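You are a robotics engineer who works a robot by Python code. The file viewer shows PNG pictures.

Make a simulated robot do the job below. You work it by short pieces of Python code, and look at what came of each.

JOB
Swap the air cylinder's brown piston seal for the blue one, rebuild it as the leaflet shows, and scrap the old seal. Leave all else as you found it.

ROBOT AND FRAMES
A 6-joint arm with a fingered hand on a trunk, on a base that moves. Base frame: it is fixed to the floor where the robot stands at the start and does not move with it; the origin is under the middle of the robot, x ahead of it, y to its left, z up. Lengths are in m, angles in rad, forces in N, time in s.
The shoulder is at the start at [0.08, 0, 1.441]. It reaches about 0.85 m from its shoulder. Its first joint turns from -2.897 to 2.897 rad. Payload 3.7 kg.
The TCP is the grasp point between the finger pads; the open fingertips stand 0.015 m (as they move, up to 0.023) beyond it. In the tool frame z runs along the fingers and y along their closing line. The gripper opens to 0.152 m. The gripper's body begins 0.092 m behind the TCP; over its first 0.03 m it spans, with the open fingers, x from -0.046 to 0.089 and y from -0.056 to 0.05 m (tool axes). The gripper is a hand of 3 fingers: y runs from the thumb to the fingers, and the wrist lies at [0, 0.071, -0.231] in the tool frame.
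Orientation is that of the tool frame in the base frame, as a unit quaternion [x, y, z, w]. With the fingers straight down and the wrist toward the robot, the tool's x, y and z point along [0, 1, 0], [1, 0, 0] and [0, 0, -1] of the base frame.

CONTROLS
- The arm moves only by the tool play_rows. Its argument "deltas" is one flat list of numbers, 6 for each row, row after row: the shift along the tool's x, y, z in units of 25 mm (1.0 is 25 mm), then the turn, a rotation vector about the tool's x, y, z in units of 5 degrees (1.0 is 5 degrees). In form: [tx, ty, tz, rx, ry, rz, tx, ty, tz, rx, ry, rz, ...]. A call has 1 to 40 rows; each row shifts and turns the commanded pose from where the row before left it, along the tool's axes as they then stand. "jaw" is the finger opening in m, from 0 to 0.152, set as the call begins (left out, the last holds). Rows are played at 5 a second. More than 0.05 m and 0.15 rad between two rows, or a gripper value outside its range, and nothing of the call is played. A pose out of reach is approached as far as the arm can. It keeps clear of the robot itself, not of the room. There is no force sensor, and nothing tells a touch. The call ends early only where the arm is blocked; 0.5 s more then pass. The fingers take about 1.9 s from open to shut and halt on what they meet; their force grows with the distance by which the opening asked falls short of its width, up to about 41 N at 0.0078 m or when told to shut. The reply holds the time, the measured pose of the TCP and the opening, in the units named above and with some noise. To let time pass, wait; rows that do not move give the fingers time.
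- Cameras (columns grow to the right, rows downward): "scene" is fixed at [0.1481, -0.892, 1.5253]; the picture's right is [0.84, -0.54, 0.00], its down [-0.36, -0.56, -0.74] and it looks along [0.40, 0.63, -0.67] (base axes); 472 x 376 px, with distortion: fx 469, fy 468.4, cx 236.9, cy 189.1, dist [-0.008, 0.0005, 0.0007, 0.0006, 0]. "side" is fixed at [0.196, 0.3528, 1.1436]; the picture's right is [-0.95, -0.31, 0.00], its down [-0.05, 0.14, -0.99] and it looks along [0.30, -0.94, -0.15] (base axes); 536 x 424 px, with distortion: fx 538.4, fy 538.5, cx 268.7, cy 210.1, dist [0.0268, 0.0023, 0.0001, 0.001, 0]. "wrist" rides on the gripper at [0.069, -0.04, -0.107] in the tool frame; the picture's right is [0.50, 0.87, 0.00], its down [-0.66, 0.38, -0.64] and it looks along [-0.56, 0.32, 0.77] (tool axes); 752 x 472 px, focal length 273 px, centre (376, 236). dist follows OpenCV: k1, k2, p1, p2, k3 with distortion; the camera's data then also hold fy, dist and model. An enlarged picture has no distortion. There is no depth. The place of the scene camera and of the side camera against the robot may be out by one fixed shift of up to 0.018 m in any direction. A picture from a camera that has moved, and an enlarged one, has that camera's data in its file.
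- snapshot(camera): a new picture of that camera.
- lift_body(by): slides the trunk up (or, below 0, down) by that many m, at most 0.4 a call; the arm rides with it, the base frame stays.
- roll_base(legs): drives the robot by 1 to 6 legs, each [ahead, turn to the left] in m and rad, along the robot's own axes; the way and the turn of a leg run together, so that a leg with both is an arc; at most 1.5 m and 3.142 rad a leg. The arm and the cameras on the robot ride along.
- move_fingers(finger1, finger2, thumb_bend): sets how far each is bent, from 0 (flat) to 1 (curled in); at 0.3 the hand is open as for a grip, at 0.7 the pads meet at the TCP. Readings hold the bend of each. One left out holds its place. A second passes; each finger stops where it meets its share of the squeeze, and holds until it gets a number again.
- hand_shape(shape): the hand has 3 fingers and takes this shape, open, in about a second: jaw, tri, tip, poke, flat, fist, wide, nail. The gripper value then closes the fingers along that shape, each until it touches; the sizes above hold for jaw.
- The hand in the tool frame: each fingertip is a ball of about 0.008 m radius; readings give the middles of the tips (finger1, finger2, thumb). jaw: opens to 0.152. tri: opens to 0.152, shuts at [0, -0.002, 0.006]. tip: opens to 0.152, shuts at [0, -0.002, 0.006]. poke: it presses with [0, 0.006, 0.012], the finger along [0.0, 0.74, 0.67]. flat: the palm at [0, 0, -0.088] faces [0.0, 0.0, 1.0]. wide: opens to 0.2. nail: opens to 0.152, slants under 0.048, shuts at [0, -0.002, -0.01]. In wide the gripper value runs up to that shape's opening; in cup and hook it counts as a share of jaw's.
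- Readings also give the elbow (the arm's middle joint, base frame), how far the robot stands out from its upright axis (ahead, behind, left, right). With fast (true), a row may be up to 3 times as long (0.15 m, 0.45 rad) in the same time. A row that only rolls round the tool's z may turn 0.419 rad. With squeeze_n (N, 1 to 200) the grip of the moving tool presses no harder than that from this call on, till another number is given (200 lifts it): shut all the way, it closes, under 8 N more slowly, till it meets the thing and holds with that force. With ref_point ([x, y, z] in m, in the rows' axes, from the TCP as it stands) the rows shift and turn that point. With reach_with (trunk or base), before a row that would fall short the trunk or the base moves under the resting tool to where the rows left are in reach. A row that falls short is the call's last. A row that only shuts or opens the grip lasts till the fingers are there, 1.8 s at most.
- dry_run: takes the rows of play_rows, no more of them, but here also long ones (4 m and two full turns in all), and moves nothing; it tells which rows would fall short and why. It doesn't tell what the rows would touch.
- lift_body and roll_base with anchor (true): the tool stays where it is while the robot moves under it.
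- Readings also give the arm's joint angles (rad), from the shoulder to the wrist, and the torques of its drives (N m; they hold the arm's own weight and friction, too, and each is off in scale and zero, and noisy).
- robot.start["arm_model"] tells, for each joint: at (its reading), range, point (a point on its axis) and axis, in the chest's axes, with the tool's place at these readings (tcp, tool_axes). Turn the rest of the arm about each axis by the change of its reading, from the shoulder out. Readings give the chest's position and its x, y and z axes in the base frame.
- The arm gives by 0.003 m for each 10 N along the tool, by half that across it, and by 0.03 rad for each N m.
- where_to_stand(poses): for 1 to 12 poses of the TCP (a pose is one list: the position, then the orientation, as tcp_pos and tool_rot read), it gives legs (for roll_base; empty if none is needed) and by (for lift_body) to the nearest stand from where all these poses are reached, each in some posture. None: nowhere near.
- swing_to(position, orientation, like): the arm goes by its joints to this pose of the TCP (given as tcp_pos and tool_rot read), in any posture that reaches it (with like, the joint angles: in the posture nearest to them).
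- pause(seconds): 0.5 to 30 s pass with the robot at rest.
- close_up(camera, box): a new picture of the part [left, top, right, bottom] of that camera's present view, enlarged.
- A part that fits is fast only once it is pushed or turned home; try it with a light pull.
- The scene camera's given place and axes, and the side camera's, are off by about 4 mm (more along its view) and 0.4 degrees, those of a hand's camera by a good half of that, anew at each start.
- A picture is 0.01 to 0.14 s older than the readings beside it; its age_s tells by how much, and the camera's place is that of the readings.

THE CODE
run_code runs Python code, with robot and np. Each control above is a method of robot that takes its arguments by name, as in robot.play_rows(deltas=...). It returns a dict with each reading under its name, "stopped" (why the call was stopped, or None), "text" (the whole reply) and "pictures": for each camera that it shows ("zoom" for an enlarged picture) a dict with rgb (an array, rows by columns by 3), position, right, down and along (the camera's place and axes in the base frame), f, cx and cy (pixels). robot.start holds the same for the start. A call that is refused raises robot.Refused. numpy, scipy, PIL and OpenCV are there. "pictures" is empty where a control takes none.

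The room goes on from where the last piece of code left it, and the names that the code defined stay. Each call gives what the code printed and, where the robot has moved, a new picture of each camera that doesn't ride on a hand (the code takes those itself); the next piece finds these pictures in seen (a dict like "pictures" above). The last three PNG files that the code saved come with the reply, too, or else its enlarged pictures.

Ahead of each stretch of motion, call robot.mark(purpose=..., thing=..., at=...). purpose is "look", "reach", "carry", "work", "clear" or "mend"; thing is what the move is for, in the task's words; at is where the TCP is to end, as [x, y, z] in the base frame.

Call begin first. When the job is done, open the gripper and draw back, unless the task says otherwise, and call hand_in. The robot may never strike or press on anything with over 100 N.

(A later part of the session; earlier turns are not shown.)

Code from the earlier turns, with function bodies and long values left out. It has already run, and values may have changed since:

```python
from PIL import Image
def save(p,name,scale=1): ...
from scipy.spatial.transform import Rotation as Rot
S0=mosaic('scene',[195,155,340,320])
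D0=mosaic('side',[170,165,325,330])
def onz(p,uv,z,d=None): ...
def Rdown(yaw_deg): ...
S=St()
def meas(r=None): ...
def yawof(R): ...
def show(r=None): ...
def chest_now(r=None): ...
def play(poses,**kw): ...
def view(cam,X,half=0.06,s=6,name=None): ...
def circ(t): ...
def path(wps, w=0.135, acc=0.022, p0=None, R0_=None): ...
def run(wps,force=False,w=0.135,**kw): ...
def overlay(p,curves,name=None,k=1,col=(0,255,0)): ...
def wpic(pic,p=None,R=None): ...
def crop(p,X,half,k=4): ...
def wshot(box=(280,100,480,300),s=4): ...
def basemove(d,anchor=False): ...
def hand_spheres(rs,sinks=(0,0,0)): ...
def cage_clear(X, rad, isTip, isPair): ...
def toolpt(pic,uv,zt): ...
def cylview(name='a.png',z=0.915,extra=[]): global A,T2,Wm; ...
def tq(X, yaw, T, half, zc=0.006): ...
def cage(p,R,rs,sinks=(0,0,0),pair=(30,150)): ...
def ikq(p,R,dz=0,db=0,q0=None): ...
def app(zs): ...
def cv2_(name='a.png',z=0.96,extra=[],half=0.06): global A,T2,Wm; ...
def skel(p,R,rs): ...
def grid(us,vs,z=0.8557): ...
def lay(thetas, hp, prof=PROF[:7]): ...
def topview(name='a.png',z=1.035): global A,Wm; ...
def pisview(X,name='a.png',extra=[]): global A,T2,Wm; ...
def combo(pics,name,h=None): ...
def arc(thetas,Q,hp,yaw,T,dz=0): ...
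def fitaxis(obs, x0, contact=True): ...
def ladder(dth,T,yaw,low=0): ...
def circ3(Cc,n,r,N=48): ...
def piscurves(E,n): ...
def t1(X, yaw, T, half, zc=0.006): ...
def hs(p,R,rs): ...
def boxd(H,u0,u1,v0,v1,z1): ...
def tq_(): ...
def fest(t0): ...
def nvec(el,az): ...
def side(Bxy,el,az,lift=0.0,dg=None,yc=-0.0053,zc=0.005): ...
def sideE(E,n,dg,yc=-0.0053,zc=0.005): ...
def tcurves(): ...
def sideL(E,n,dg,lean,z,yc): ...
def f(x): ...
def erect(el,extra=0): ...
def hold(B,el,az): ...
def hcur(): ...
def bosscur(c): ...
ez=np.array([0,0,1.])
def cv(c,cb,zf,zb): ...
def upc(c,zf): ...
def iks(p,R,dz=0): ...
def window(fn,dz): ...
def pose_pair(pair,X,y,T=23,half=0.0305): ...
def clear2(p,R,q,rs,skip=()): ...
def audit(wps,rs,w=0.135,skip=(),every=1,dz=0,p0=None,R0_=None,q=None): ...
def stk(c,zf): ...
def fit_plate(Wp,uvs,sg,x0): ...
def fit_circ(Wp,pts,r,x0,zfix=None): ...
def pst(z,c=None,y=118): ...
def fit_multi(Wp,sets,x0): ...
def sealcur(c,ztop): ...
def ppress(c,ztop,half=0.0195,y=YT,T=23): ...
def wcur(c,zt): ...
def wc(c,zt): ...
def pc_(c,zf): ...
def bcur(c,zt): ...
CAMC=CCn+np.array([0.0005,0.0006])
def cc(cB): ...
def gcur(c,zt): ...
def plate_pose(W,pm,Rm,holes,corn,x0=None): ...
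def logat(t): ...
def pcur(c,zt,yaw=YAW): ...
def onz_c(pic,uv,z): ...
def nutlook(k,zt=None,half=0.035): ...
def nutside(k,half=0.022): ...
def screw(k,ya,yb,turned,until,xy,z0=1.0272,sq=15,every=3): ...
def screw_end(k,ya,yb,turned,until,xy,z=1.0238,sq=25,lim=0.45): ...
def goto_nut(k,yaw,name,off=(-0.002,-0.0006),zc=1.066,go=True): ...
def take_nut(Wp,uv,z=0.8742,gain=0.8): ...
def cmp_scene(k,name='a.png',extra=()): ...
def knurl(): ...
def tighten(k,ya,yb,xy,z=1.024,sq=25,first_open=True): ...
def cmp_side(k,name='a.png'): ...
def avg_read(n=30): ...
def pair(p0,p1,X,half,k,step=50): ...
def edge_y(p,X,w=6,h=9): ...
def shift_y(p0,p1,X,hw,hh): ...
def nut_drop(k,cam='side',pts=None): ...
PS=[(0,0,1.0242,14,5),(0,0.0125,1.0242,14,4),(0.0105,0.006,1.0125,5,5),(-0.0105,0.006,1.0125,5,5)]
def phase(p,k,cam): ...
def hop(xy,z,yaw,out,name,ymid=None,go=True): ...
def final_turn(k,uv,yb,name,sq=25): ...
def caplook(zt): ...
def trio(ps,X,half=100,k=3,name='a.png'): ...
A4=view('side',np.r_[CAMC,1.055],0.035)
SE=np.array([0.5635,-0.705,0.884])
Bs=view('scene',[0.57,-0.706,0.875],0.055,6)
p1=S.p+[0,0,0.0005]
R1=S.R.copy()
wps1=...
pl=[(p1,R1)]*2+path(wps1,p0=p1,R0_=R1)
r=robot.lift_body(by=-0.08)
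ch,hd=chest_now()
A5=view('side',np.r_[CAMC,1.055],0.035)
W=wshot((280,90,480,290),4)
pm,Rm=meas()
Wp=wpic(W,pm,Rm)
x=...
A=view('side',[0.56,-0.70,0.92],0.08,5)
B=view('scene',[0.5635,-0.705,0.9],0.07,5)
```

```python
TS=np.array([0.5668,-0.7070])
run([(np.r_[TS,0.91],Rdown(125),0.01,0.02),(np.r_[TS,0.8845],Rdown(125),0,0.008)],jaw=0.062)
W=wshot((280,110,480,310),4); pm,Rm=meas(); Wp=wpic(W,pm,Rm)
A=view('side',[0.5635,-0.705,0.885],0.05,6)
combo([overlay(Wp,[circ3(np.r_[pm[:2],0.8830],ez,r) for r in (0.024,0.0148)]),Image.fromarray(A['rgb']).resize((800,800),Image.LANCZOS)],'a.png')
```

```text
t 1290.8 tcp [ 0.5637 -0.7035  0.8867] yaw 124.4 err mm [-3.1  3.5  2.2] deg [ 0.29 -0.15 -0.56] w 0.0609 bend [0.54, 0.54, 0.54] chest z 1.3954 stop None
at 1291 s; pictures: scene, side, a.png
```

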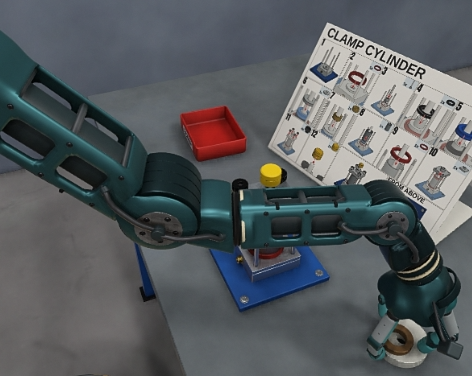

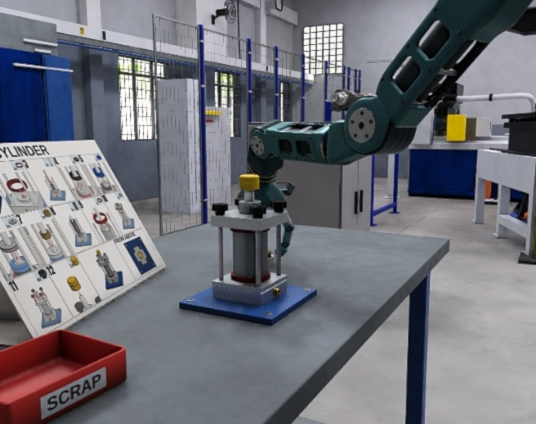

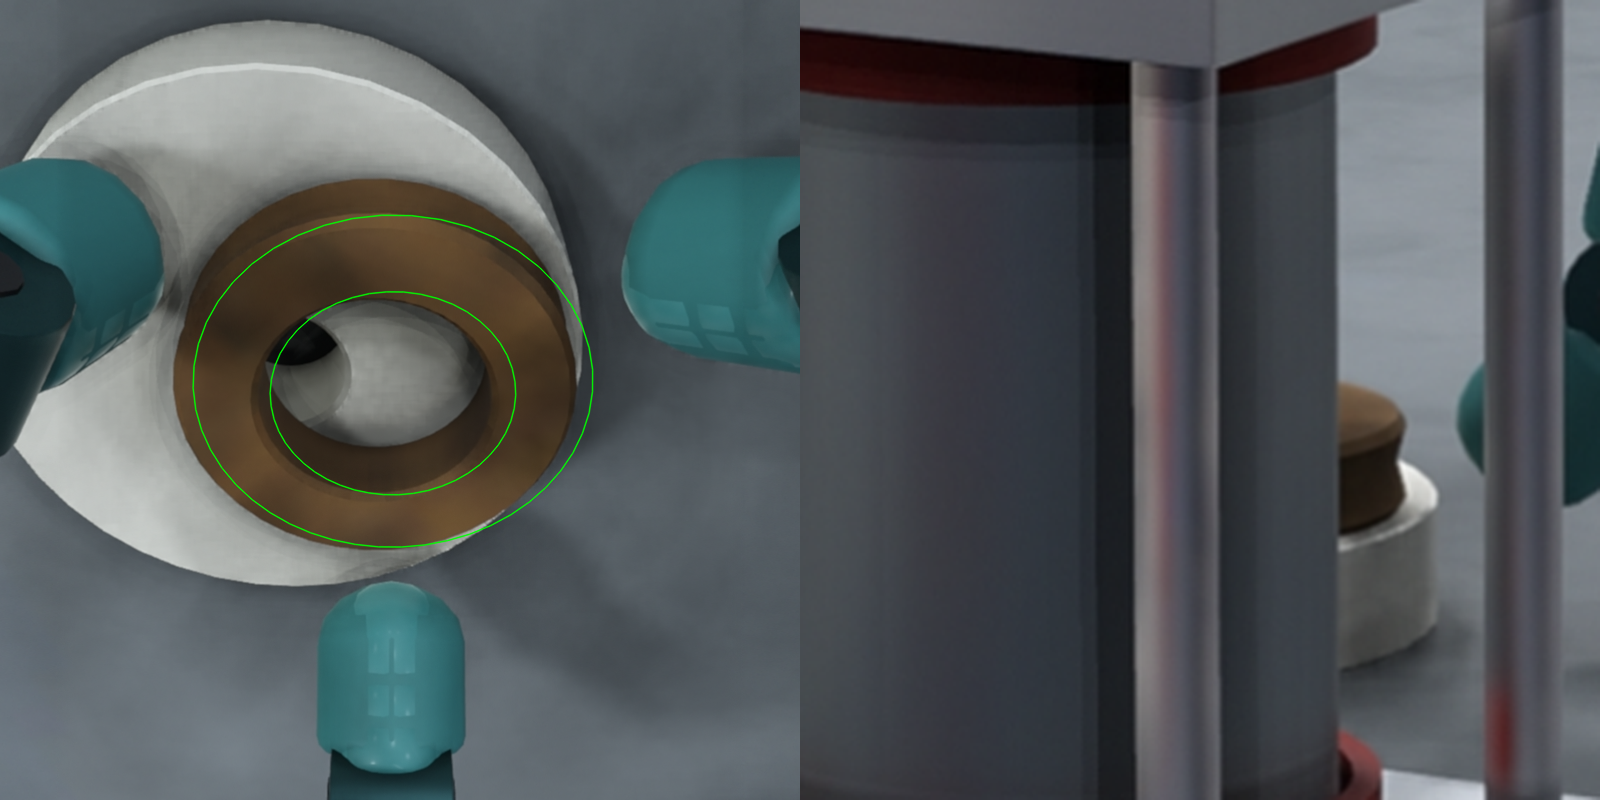

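```python
pc=np.r_[TS+[0.0020,-0.0008],0.8833]
play([(pc,S.R)]*2+[(pc,S.R)],jaw=0.036,squeeze_n=9); show(); print(S.r['fingertips'],circ(S.r['fingertips']))
W0=wshot((280,110,480,310),4)
robot.mark(purpose='carry',thing='brown seal',at=[0.604,-0.087,0.884])
play([(pc+[0,0,d],S.R) for d in (0.003,0.008,0.016)]); show()
W=wshot((280,110,480,310),4); combo([W0,W],'a.png')
```

```text
t 1291.6 tcp [ 0.5641 -0.7043  0.8854] yaw 124.4 err mm [-4.7  3.5  2.1] deg [ 0.21 -0.29 -0.56] w 0.0471 bend [0.58, 0.58, 0.58] chest z 1.3954 stop None
[[0.0271, 0.0151, 0.0064], [-0.0264, 0.0158, 0.0062], [0.0003, -0.03, 0.0061]] (array([0.00015568, 0.00059851]), np.float64(0.03059884894037536))
t 1292.7 tcp [ 0.564  -0.7044  0.8997] yaw 124.4 err mm [-4.8  3.4  0.4] deg [ 0.18 -0.18 -0.56] w 0.0461 bend [0.58, 0.58, 0.58] chest z 1.3954 stop None
at 1293 s; pictures: scene, side, a.png
```

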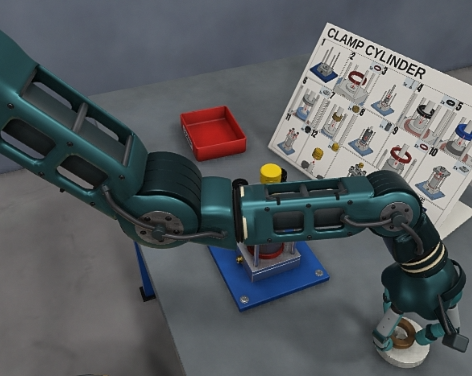

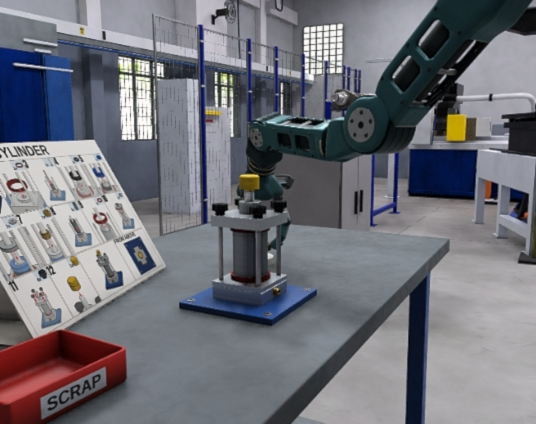

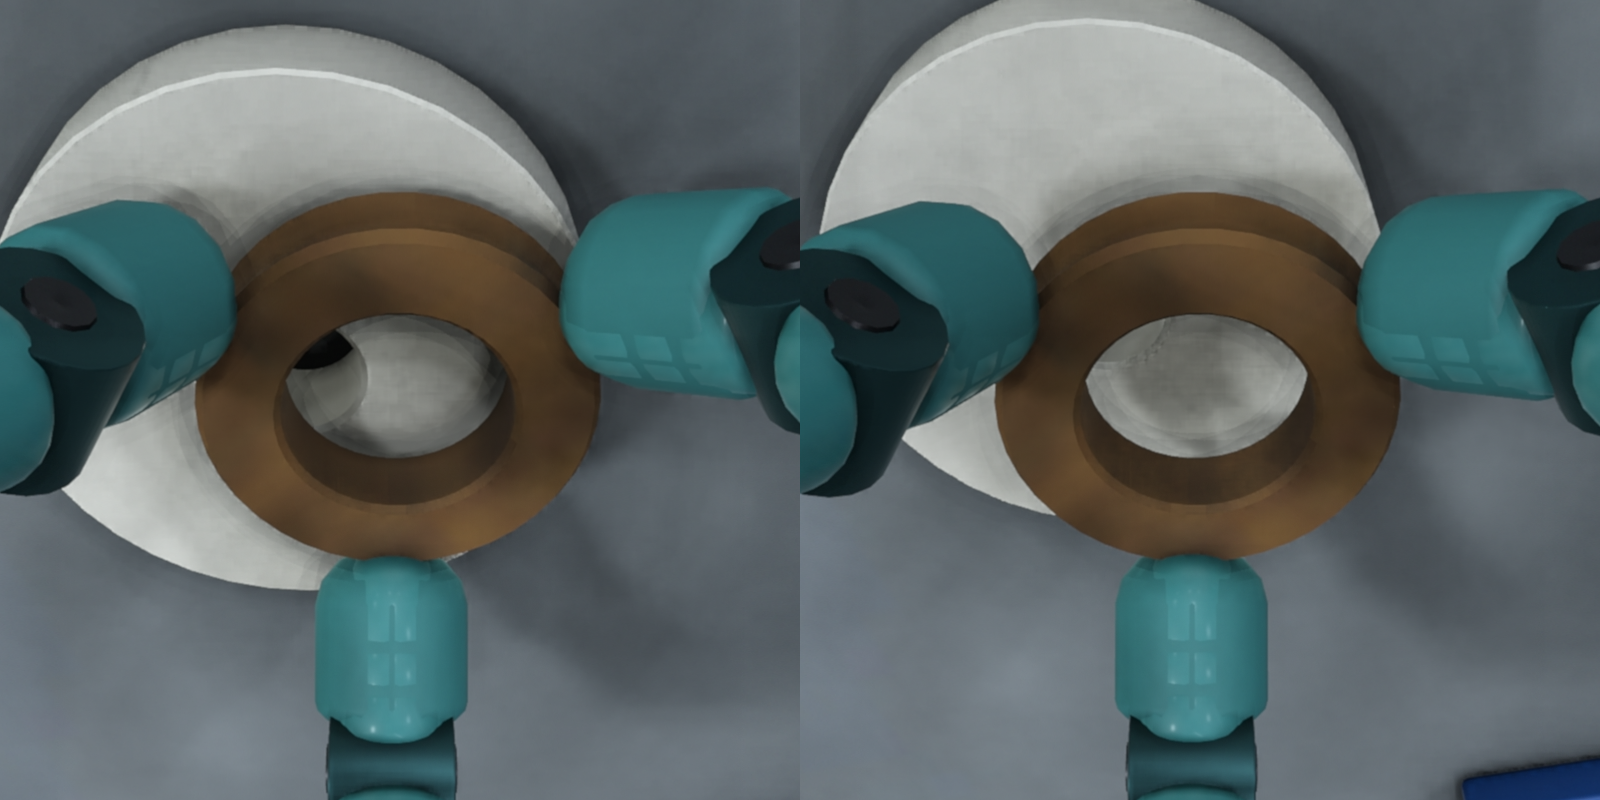

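```python
BNp=np.array([0.6085,-0.090])
wps2=[(np.r_[S.p[:2]+[-0.002,0.005],1.03],Rdown(127),0.07,0.03),(np.r_[0.569,-0.553,1.108],Rdown(142),0.05,0.035),(np.r_[0.584,-0.363,1.108],Rdown(163),0.06,0.04),(np.r_[BNp,0.99],Rdown(187),0.05,0.04),(np.r_[BNp,0.918],Rdown(188),0,0.025)]
Q=audit(wps2,[0.031]*3,skip=('white','stack','bin'))
print(iks(np.r_[BNp,0.879],Rdown(188),0)[1],iks(np.r_[BNp,0.879],Rdown(194),0)[1])
run(wps2)
W=wshot((230,60,530,360),3); A=view('side',[0.608,-0.094,0.9],0.09,3); B=view('scene',[0.608,-0.094,0.9],0.11,6); save(W,'a.png'); combo([A,B],'b.png')
```

```text
24 rows tabl50 tabl80 cyl104 cyl103 cyl99 cyl94 cyl89 cyl85 cyl79 cyl72 rod62 rod64 cyl76 cyl88 cyl103 cyl114 cyl124 cyl135 cyl147 tabl139 tabl117 tabl90 tabl64 tabl47
q range [-0.91  0.63  0.    0.81 -0.34 -1.85 -2.9 ] [ 0.22  0.78  0.    1.87 -0.24 -0.97 -2.59] max step 0.16
2.766381313479066e-06 1.5365476319959408e-06
t 1297.9 tcp [ 0.6091 -0.0848  0.9224] yaw -172.3 err mm [0.6 5.2 4.4] deg [ 0.31  0.18 -0.3 ] w 0.0455 bend [0.59, 0.58, 0.58] chest z 1.3954 stop None
at 1298 s; pictures: scene, side, a.png, b.png
```

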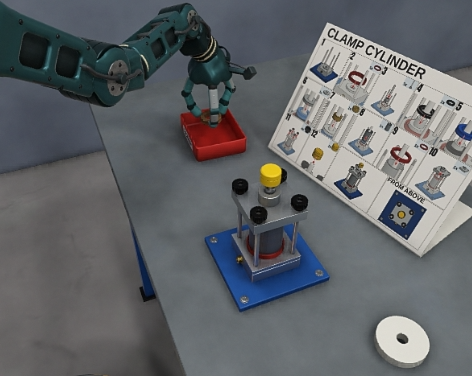

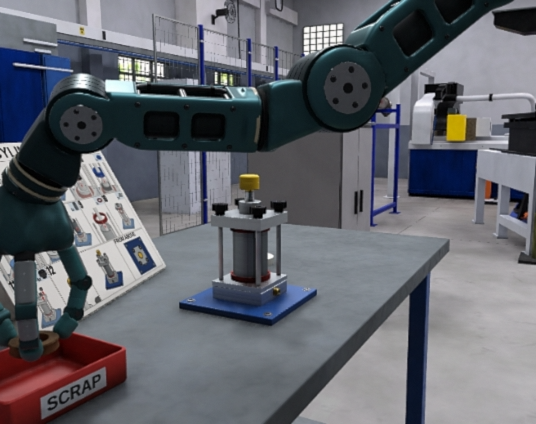

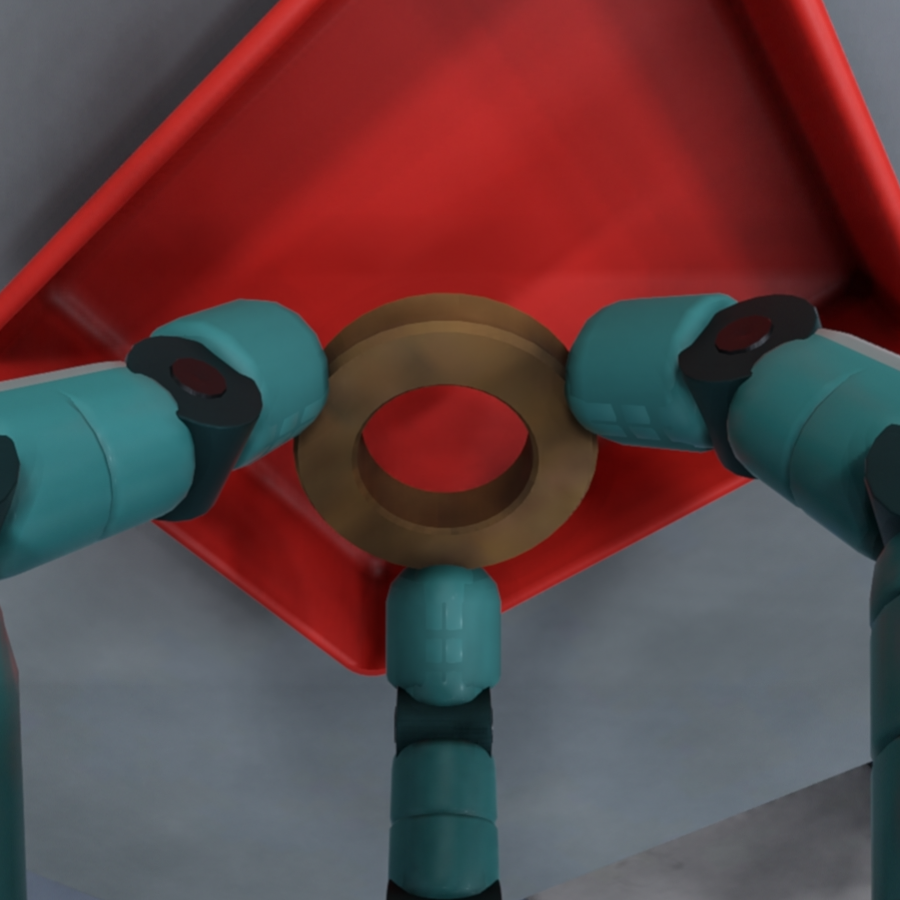

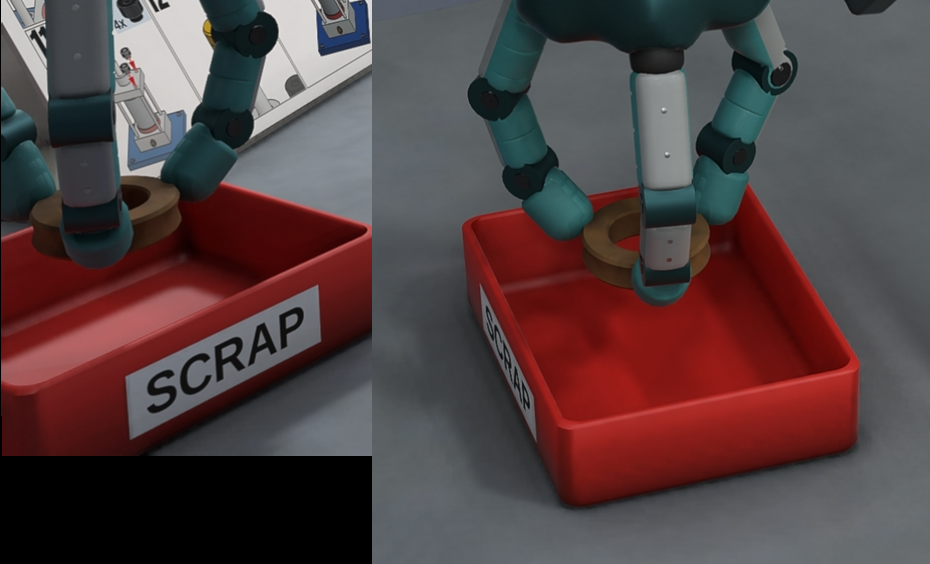

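```python
pm,Rm=meas(); Wp=wpic(W,pm,Rm)
Rb=Rot.from_euler('z',-14,degrees=True).as_matrix()
for n_,uvs in {'+u':[(0,290),(275,0)],'-v':[(825,0),(900,165)],'+v':[(160,522),(340,665)],'-u':[(505,612),(750,480)]}.items():
    print(n_,[((onz(Wp,uv,0.897)-pm)@Rb*1000).round(1)[:2].tolist() for uv in uvs])
H=hand_spheres([35]*3); 
for z in (0.876,0.880,0.884):
    Y=(H[:,:3]@S.R.T); m=(Y[:,2]-H[:,3]*0.5+z*1000)<897; Yb=Y[m]@Rb; r_=H[m,3]
    print(z,'u',(Yb[:,0]-r_).min().round(),(Yb[:,0]+r_).max().round(),'v',(Yb[:,1]-r_).min().round(),(Yb[:,1]+r_).max().round())
```

```text
+u [[59.8, 47.6], [60.3, -18.3]]
-v [[14.2, -76.6], [-13.5, -77.4]]
+v [[10.4, 66.6], [-46.2, 68.2]]
-u [[-56.0, 26.0], [-55.4, -34.1]]
0.876 u -51.0 59.0 v -62.0 42.0
0.88 u -50.0 57.0 v -61.0 41.0
0.884 u -49.0 56.0 v -59.0 40.0
at 1298 s; pictures: none, as the robot has not moved
```

```python
pe=np.r_[S.p[:2]+(Rb@[-0.0015,-0.002,0])[:2],0.8815]
run([(pe,Rdown(190),0,0.012)])
robot.mark(purpose='clear',thing='brown seal',at=[0.53,-0.13,1.06])
R1=S.R.copy()
wps=[(np.r_[pe[:2],0.98],Rdown(190),0.04,0.025),(np.array([0.53,-0.13,1.06]),Rdown(180),0,0.035)]
Q=audit(wps,[0.036]*3,skip=('bin',))
pl=[(pe,R1)]*3+path(wps)
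play(pl[:6],jaw=0.054); play(pl[6:],jaw=0.09); show()
B=view('scene',[0.608,-0.094,0.88],0.11,6); A=view('side',[0.608,-0.094,0.88],0.09,3); combo([B,A],'a.png')
```

```text
t 1299.2 tcp [ 0.6061 -0.0879  0.8868] yaw -170.6 err mm [-0.5  3.7  5.3] deg [ 0.18 -0.15 -0.59] w 0.0458 bend [0.59, 0.58, 0.58] chest z 1.3954 stop None
8 rows tabl30 tabl54 tabl78 tabl104 tabl130 tabl153 cyl173 cyl175
q range [-0.95  0.62  0.    0.75 -0.39 -1.7  -2.7 ] [-0.9   0.77  0.    1.68 -0.29 -0.9  -2.61] max step 0.18
t 1303.0 tcp [ 0.5293 -0.1267  1.0631] yaw 180.0 err mm [-0.7  3.3  3.1] deg [ 0.08 -0.24  0.  ] w 0.0894 bend [0.46, 0.46, 0.47] chest z 1.3954 stop None
at 1303 s; pictures: scene, side, a.png
```

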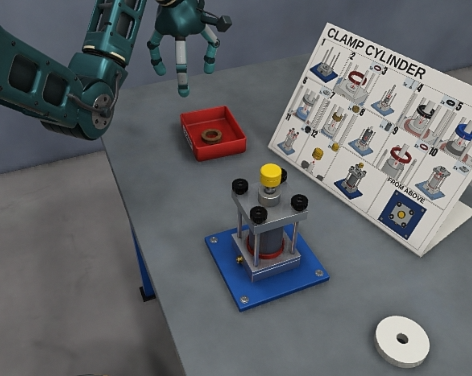

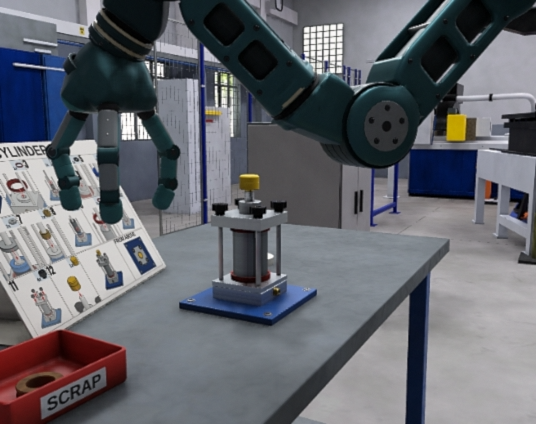

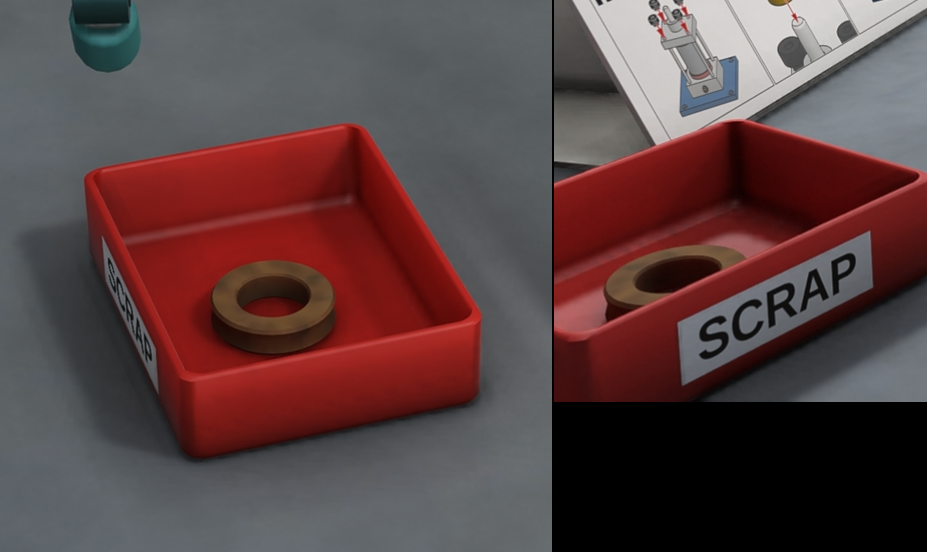

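```python
A=view('side',np.r_[CAMC,0.965],0.125,6); B=view('scene',np.r_[CAMC,0.965],0.125,6)
X=np.r_[CAMC,0.965]
combo([crop(D0,X,430,1),crop(A,X,430,1)],'a.png'); combo([crop(S0,X,430,1),crop(B,X,430,1)],'b.png')
st0=robot.start['pictures']['scene']['rgb']; now=robot.snapshot(camera='scene')['pictures']['scene']['rgb']
combo([Image.fromarray(st0).resize((944,752),Image.LANCZOS),Image.fromarray(now).resize((944,752),Image.LANCZOS)],'c.png')
for k in (1,2,3,4): nut_drop(k,'side',PS)
print('cap',shift_y(D0,A,np.r_[CAMC,1.0675],20,8))
```

```text
1 side ['0.02(0.97)', '0.02(0.97)', '-0.01(0.97)', '0.04(0.98)']
2 side ['0.06(0.98)', '0.05(0.97)', '0.11(0.99)', '0.05(0.99)']
3 side ['0.05(0.99)', '0.07(1.00)', '0.07(1.00)', '0.12(0.96)']
4 side ['0.04(0.99)', '0.05(0.99)', '0.06(0.99)', '0.06(0.99)']
cap (np.float32(0.06564747), np.float32(0.99667424))
at 1303 s; pictures: a.png, b.png, c.png
```

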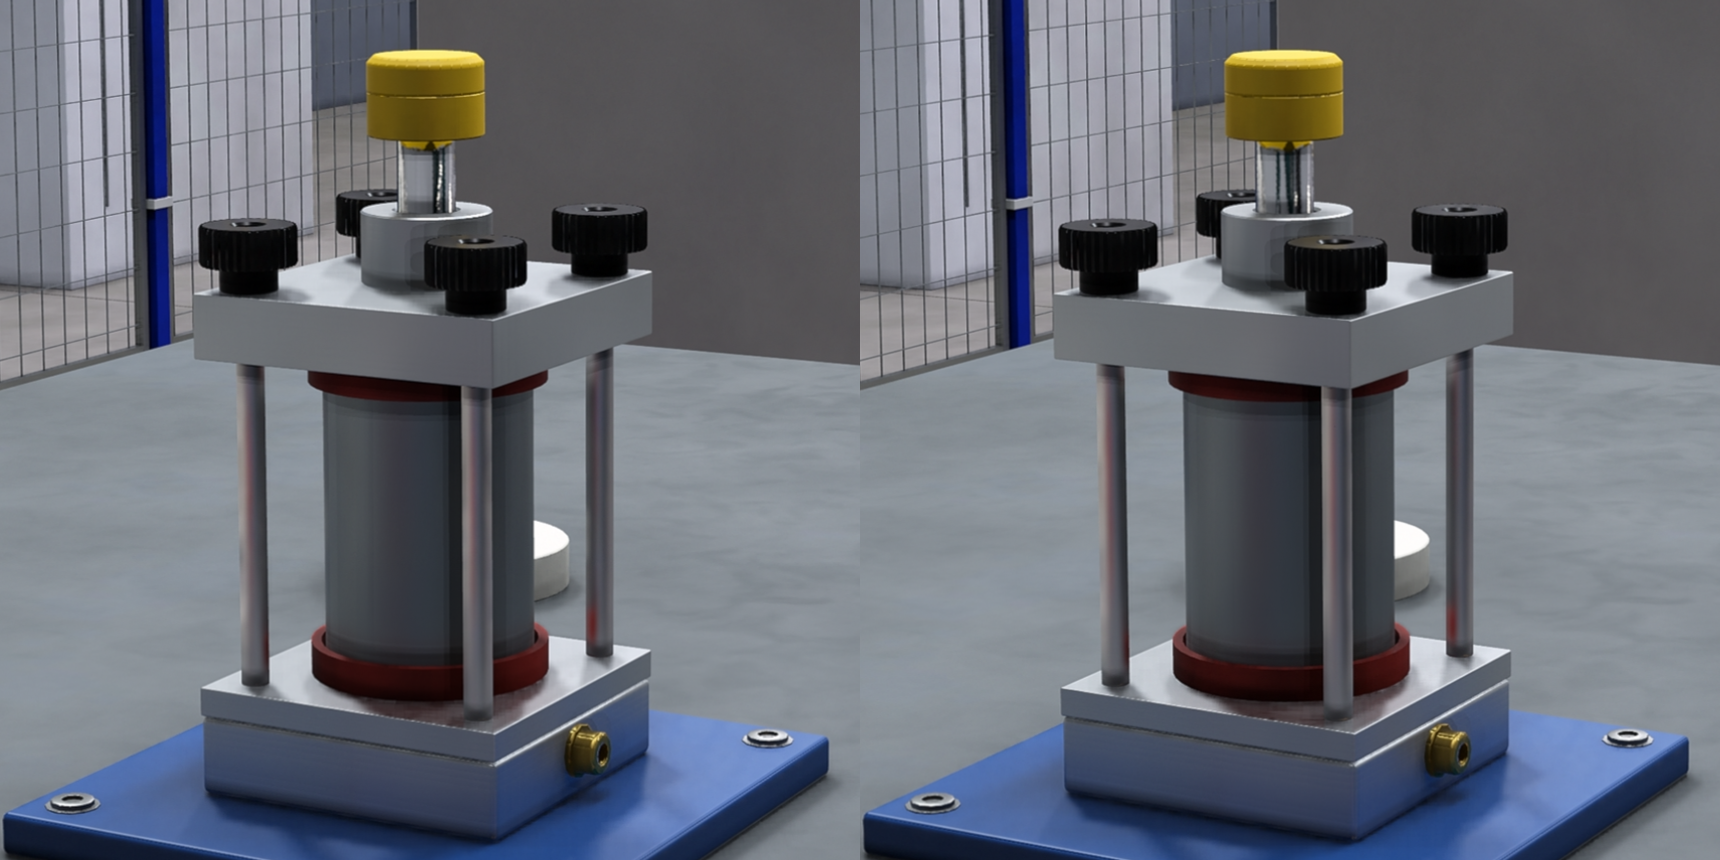

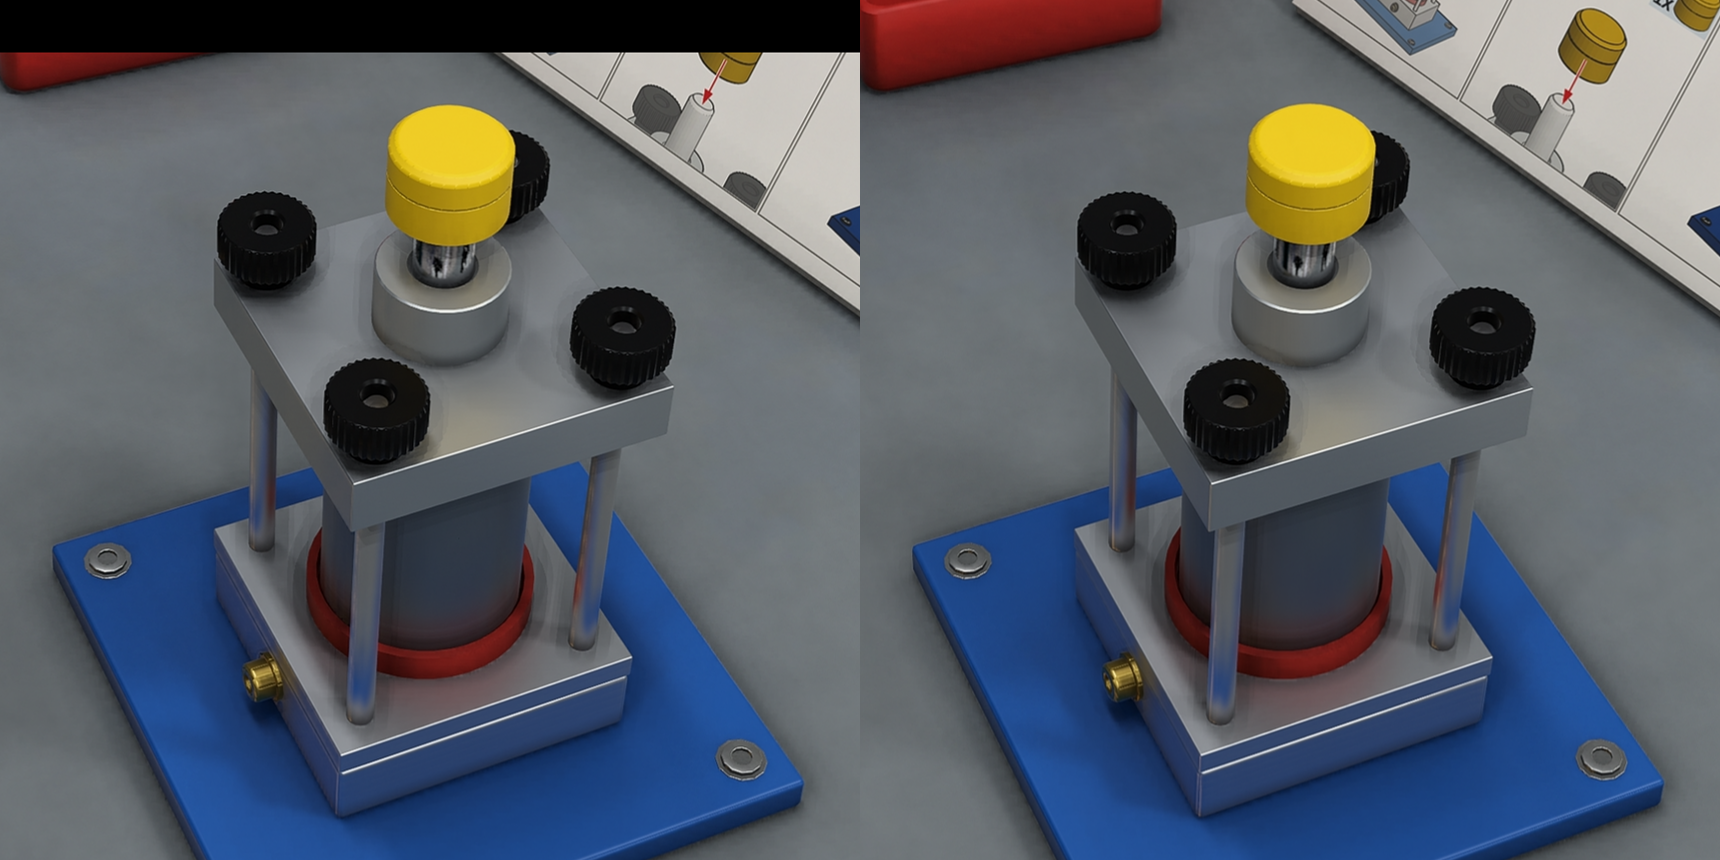

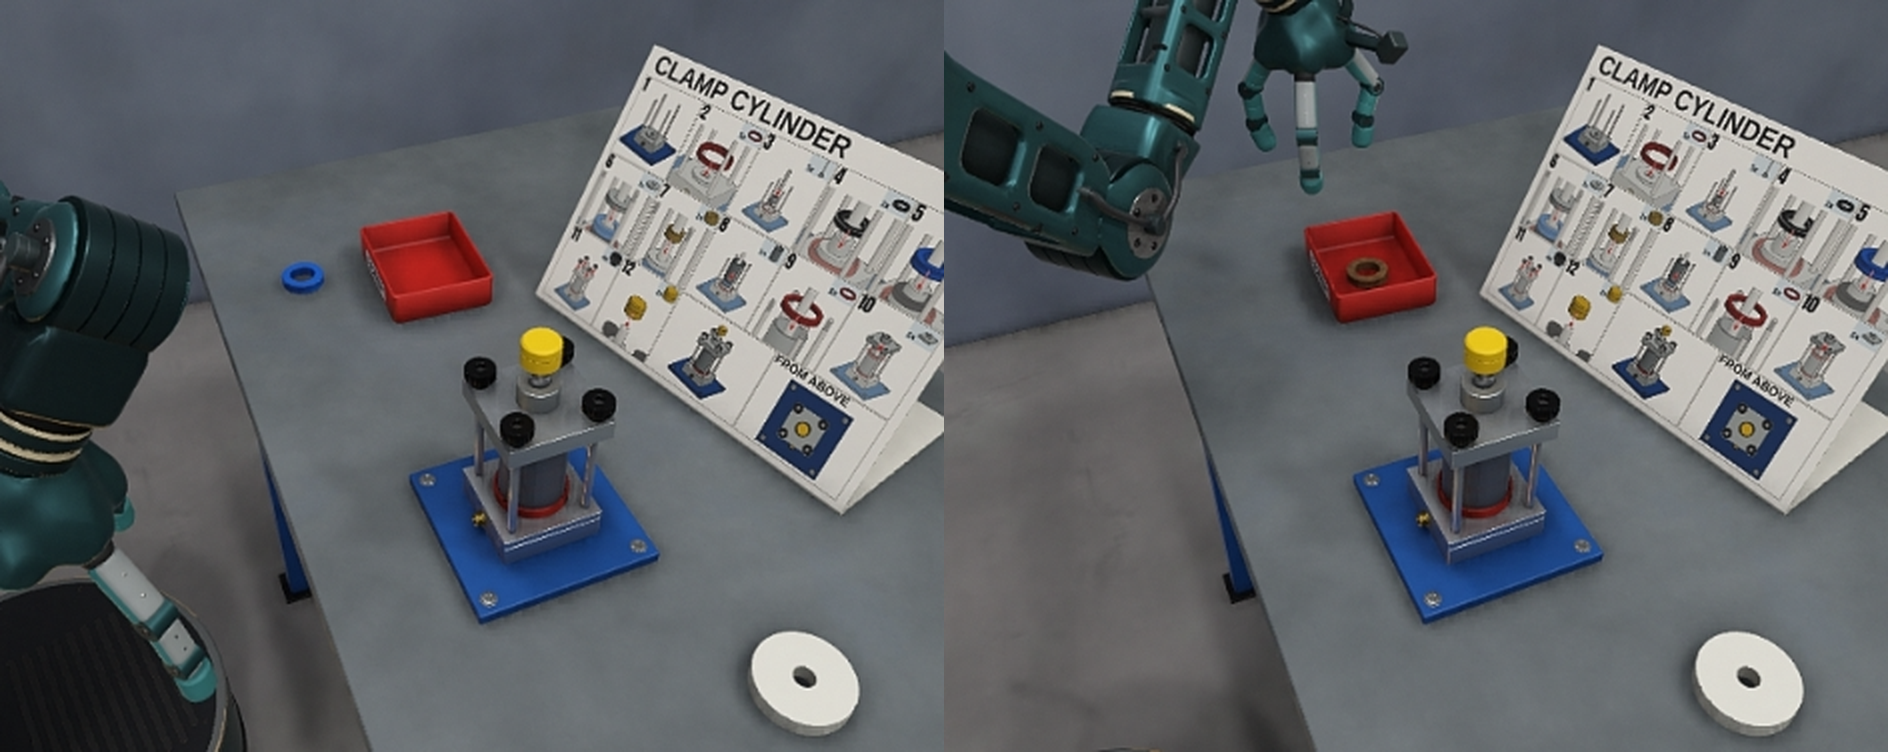

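Request:
hand_in()

```text
Handed in.
```

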